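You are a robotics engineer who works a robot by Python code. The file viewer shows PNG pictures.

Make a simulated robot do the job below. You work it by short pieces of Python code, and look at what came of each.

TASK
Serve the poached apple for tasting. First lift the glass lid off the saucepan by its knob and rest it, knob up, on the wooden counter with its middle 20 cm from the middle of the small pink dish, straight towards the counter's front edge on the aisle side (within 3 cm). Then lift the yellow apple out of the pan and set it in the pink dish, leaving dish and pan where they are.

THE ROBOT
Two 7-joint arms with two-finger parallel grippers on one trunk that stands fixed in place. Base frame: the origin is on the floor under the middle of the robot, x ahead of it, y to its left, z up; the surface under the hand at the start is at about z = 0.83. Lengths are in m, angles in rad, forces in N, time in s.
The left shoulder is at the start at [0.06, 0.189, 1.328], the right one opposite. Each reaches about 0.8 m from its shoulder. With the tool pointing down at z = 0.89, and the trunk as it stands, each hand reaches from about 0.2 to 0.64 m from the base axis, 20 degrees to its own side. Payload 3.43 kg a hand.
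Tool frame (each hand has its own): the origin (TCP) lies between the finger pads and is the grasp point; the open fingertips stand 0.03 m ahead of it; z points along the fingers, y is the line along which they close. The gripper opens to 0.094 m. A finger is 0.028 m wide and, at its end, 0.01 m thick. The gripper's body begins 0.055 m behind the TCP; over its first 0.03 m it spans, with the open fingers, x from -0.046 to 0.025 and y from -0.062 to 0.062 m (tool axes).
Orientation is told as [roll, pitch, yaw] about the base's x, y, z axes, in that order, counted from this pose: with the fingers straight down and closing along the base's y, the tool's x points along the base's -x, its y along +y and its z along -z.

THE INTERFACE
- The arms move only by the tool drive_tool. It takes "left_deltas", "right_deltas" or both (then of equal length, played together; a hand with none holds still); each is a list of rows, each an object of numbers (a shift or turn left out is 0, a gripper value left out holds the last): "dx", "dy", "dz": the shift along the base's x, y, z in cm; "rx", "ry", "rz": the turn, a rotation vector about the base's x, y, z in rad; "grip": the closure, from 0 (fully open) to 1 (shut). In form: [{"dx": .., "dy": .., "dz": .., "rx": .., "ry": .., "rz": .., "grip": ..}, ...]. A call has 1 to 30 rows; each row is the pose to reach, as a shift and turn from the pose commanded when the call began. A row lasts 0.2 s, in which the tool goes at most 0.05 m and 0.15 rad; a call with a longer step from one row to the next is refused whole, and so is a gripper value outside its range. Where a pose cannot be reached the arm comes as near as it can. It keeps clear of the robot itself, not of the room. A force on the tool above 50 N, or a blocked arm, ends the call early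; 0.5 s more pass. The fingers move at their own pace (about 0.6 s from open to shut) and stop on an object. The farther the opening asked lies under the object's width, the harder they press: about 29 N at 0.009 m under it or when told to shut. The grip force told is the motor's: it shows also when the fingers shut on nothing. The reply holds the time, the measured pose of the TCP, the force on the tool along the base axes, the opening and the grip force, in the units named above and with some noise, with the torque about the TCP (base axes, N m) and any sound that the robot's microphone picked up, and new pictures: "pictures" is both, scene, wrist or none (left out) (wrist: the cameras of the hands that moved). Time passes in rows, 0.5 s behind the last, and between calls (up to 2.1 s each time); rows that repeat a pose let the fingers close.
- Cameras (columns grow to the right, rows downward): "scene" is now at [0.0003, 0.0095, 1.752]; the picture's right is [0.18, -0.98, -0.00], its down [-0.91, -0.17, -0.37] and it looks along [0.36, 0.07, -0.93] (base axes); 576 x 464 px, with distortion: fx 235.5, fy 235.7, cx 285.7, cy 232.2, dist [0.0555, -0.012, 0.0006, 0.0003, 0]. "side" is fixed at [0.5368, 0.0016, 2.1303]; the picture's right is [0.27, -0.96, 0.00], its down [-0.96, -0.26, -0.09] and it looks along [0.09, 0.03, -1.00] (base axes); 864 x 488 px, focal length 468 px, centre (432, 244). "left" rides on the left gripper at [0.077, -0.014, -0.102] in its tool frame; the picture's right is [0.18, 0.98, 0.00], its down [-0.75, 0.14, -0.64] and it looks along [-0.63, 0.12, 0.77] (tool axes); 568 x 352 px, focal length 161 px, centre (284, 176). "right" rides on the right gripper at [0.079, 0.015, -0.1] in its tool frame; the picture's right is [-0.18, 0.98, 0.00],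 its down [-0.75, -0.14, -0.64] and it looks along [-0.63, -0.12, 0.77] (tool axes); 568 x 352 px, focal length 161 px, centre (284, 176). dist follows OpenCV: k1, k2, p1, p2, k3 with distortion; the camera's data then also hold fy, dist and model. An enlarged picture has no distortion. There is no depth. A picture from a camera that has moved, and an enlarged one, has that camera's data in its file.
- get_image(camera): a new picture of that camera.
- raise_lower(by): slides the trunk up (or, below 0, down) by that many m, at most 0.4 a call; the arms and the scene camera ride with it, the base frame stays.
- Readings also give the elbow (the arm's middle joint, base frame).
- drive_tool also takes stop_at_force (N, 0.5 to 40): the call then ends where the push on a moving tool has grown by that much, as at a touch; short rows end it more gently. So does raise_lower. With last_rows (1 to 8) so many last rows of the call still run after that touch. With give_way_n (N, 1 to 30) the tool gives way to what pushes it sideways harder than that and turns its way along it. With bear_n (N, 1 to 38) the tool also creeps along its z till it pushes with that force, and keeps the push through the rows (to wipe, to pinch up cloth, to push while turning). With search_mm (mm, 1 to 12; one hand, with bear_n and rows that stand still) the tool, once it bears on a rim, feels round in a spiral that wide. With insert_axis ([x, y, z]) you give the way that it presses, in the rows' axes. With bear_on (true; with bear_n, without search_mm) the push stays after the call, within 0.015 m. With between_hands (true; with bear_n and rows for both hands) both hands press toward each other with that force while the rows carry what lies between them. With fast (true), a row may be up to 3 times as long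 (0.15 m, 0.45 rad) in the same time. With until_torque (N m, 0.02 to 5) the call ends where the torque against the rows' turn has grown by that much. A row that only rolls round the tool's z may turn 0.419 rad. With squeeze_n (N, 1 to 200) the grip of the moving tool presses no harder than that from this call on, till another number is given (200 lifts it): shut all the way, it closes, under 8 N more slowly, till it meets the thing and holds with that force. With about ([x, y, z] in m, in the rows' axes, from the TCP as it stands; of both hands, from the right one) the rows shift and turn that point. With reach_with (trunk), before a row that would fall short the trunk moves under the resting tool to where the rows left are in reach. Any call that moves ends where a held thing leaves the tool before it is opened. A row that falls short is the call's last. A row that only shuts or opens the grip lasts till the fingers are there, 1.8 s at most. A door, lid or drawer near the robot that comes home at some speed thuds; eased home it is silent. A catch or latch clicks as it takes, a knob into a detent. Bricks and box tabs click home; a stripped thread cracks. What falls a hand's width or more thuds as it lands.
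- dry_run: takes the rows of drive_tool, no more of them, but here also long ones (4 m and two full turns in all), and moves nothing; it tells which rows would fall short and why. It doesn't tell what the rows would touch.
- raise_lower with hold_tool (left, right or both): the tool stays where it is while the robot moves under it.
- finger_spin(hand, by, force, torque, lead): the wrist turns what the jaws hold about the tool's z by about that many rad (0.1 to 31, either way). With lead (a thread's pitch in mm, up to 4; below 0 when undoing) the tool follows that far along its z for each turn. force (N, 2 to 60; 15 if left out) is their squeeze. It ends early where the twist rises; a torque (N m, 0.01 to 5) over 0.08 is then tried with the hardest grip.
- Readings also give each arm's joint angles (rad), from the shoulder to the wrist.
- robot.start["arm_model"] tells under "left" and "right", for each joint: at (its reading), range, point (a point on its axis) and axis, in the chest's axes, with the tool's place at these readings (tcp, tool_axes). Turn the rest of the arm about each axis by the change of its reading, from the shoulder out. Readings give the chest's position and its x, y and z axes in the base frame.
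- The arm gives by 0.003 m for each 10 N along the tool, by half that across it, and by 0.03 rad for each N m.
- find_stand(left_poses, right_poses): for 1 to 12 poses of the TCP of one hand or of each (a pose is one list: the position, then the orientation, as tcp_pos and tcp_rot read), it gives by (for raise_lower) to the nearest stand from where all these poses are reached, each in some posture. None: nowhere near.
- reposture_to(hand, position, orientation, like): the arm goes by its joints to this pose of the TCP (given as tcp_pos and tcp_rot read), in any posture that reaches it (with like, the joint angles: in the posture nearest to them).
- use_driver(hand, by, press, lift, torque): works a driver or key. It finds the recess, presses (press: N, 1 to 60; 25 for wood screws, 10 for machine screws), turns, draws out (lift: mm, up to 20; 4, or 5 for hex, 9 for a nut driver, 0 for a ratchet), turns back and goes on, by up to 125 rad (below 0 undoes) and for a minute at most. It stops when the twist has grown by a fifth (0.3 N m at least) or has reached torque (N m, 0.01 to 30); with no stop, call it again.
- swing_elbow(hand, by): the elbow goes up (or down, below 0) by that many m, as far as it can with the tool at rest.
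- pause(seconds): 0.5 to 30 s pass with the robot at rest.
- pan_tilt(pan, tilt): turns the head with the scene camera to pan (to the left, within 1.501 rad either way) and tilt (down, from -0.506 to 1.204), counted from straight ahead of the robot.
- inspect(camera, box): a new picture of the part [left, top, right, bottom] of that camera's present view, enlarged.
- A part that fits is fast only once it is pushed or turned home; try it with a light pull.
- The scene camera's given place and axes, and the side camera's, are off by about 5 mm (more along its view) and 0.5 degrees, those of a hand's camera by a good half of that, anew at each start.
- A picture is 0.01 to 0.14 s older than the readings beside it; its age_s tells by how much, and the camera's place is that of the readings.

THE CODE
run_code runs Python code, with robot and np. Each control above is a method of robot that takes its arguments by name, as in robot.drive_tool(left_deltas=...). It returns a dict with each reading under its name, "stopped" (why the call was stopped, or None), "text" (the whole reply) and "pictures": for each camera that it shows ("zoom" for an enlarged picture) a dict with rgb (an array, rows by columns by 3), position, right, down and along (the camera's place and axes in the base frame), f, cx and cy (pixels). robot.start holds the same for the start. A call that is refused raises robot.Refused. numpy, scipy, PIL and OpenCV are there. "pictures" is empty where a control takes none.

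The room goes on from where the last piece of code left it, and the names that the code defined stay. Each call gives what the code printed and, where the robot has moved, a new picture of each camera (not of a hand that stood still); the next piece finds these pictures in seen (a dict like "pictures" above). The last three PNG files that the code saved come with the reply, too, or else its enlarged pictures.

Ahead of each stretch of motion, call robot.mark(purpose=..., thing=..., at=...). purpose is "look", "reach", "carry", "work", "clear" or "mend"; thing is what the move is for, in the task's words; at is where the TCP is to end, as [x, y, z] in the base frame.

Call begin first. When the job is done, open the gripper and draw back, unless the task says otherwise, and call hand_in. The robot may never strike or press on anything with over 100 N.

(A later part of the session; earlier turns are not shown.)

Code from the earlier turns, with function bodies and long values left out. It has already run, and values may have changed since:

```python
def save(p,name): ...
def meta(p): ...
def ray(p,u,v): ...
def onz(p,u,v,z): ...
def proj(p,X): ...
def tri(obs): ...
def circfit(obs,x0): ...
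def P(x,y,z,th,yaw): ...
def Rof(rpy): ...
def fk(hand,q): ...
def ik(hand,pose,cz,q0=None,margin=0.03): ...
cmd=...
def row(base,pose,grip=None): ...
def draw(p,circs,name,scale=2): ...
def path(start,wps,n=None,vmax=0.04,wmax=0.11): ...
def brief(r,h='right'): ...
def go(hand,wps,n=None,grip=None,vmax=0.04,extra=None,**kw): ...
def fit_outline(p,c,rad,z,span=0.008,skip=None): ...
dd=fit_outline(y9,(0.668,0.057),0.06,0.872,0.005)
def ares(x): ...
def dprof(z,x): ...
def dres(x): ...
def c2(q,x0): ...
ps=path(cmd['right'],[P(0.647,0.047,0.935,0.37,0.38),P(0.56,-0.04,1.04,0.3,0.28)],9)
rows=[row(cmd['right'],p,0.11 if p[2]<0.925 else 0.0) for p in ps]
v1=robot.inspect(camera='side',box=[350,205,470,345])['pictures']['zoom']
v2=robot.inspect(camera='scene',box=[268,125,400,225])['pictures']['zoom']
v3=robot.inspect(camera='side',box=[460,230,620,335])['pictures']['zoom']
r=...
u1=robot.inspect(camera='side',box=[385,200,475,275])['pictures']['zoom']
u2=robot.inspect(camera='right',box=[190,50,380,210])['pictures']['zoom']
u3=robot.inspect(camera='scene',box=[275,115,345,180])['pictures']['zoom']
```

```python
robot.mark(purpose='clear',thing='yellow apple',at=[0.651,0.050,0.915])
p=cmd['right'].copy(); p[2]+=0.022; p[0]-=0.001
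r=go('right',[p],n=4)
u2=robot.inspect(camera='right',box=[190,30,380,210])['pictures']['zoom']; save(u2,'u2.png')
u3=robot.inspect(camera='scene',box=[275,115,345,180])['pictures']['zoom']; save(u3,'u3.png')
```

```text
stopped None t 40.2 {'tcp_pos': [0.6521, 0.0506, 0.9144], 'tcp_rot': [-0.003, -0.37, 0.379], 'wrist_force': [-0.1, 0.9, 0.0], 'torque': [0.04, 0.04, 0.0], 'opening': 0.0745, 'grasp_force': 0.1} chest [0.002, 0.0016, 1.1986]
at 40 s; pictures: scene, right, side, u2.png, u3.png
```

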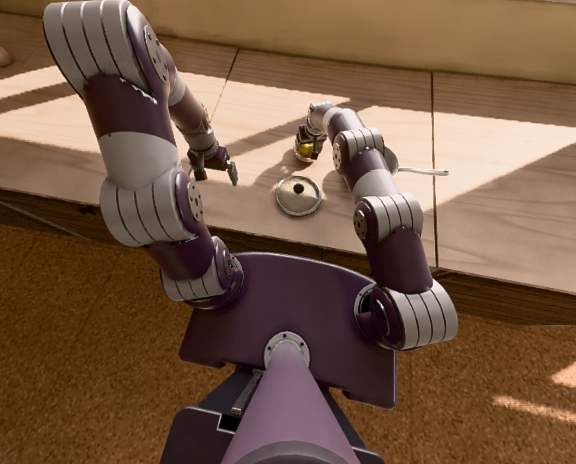

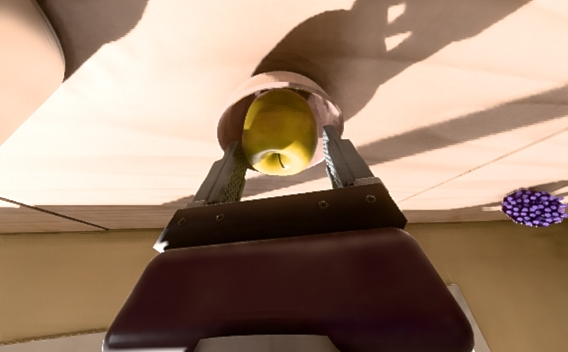

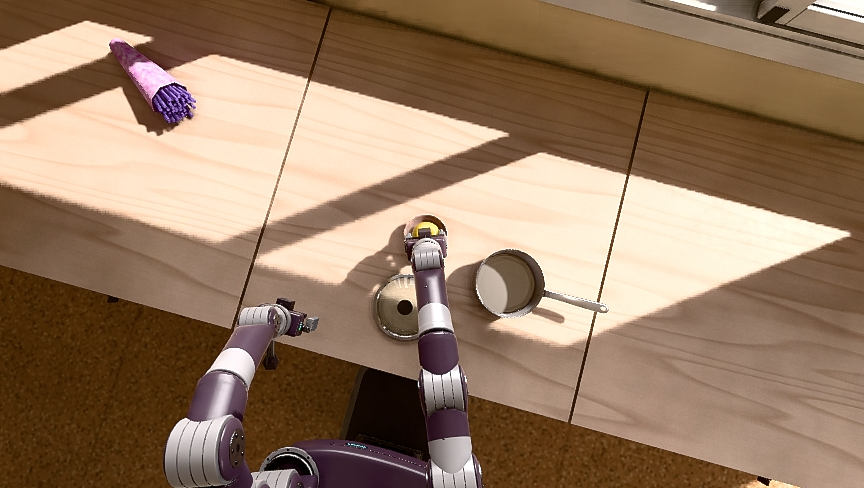

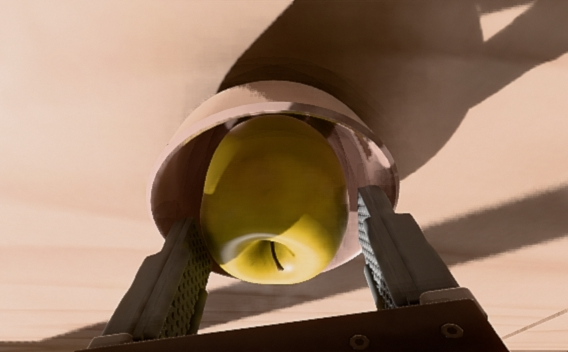

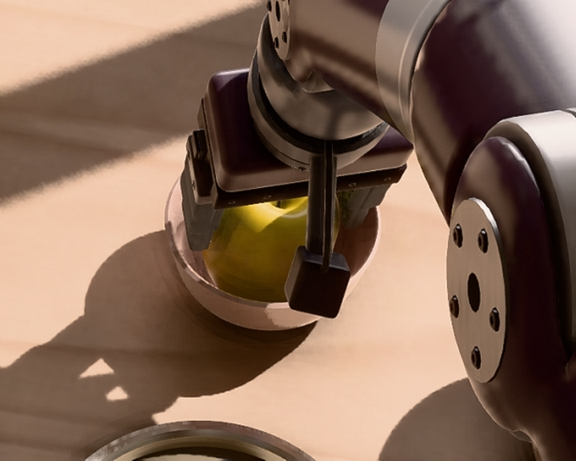

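```python
robot.mark(purpose='clear',thing='yellow apple',at=[0.54,-0.07,1.05])
ps=path(cmd['right'],[P(0.647,0.047,0.95,0.37,0.38),P(0.54,-0.07,1.05,0.28,0.24)],8)
rows=[row(cmd['right'],p,0.197 if i==0 else 0.0) for i,p in enumerate(ps)]
r=robot.drive_tool(right_deltas=rows); cmd['right']=ps[-1]; brief(r)
v1=robot.inspect(camera='side',box=[350,205,470,345])['pictures']['zoom']; save(v1,'v1.png')
v2=robot.inspect(camera='scene',box=[268,125,400,225])['pictures']['zoom']; save(v2,'v2.png')
v3=robot.inspect(camera='side',box=[460,230,620,335])['pictures']['zoom']; save(v3,'v3.png')
d_now=fit_outline(v1,(0.668,0.057),0.06,0.872,0.005); k=onz(v1,414,356.5,0.878)
print('dish before',dd,'now',d_now,'lid',k,'lid-dish',k[:2]-d_now[:2])
```

```text
stopped None t 42.4 {'tcp_pos': [0.54, -0.0694, 1.0474], 'tcp_rot': [-0.002, -0.28, 0.242], 'wrist_force': [-0.3, -0.5, -0.8], 'torque': [0.0, 0.01, 0.0], 'opening': 0.0937, 'grasp_force': 0.0} chest [0.0018, 0.0012, 1.1986]
dish before [0.669  0.0581 0.0594] now [0.6679 0.0564 0.0592] lid [0.46971632 0.05796116 0.878     ] lid-dish [-0.19818368  0.00156116]
at 42 s; pictures: scene, right, side, v1.png, v2.png, v3.png
```

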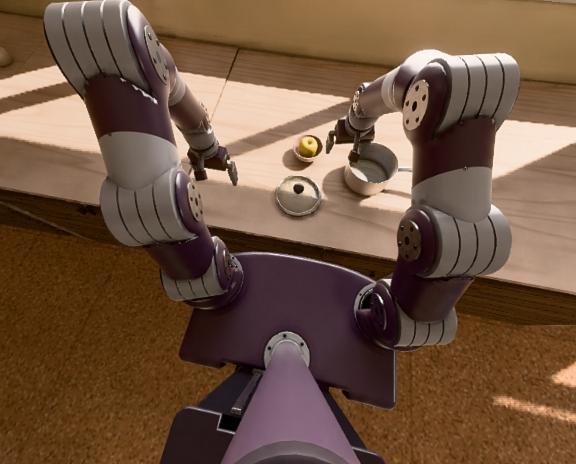

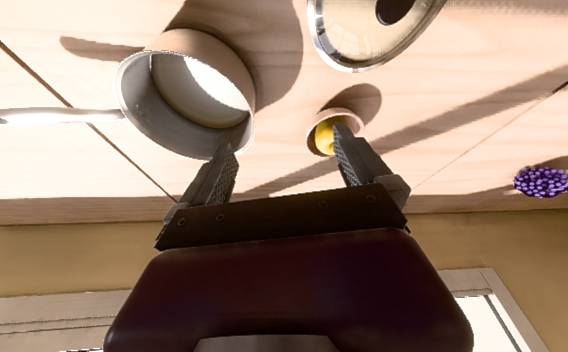

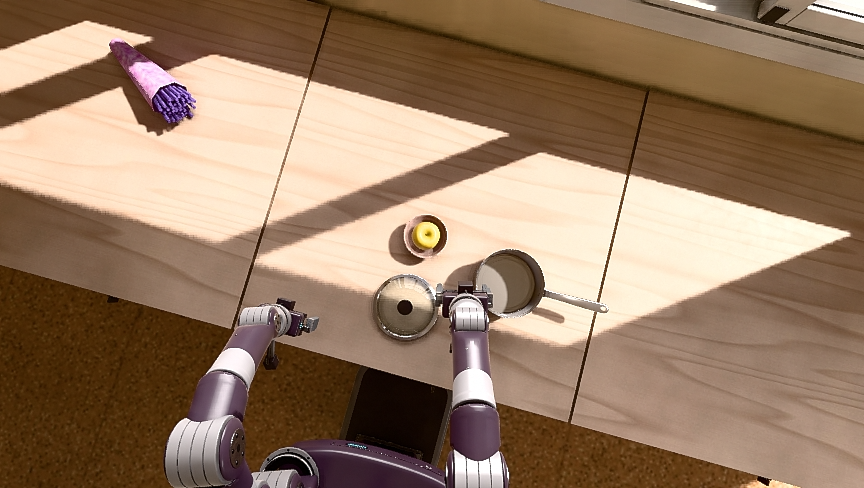

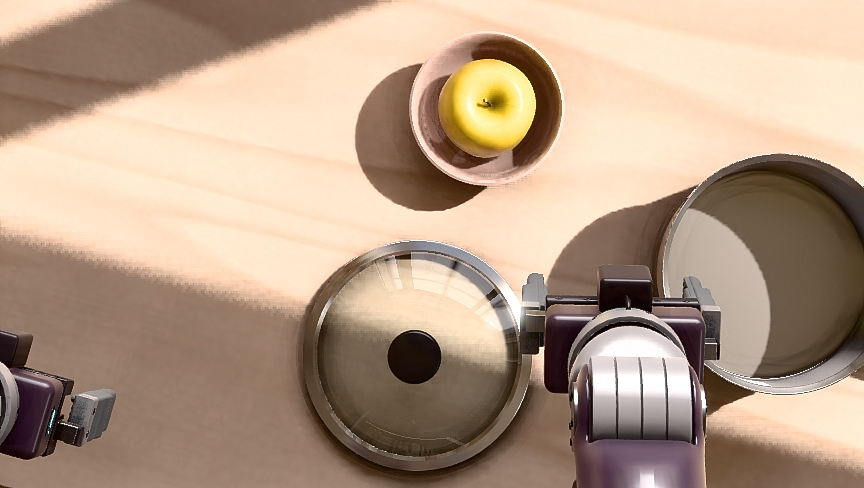

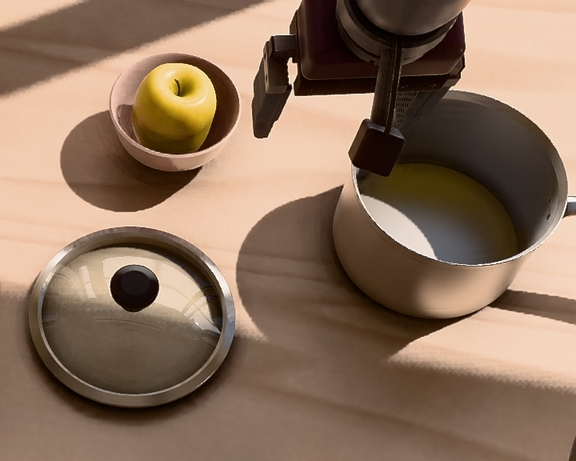

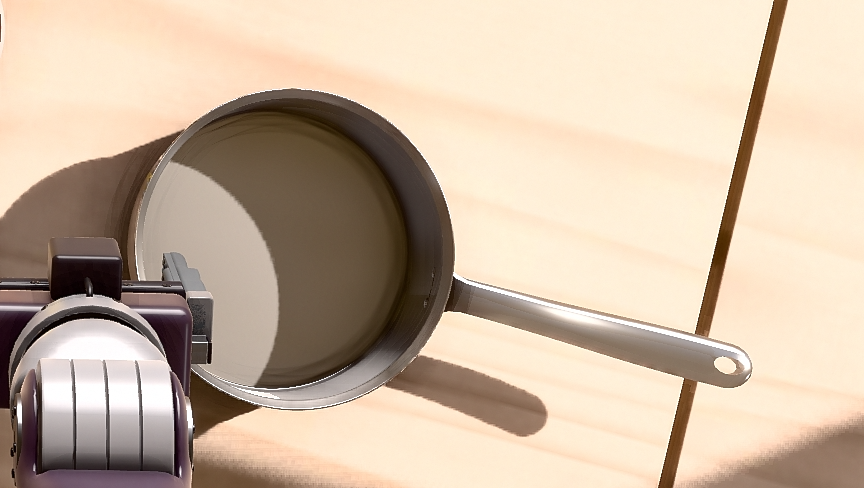

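Request:
hand_in()

```text
Handed in.
```

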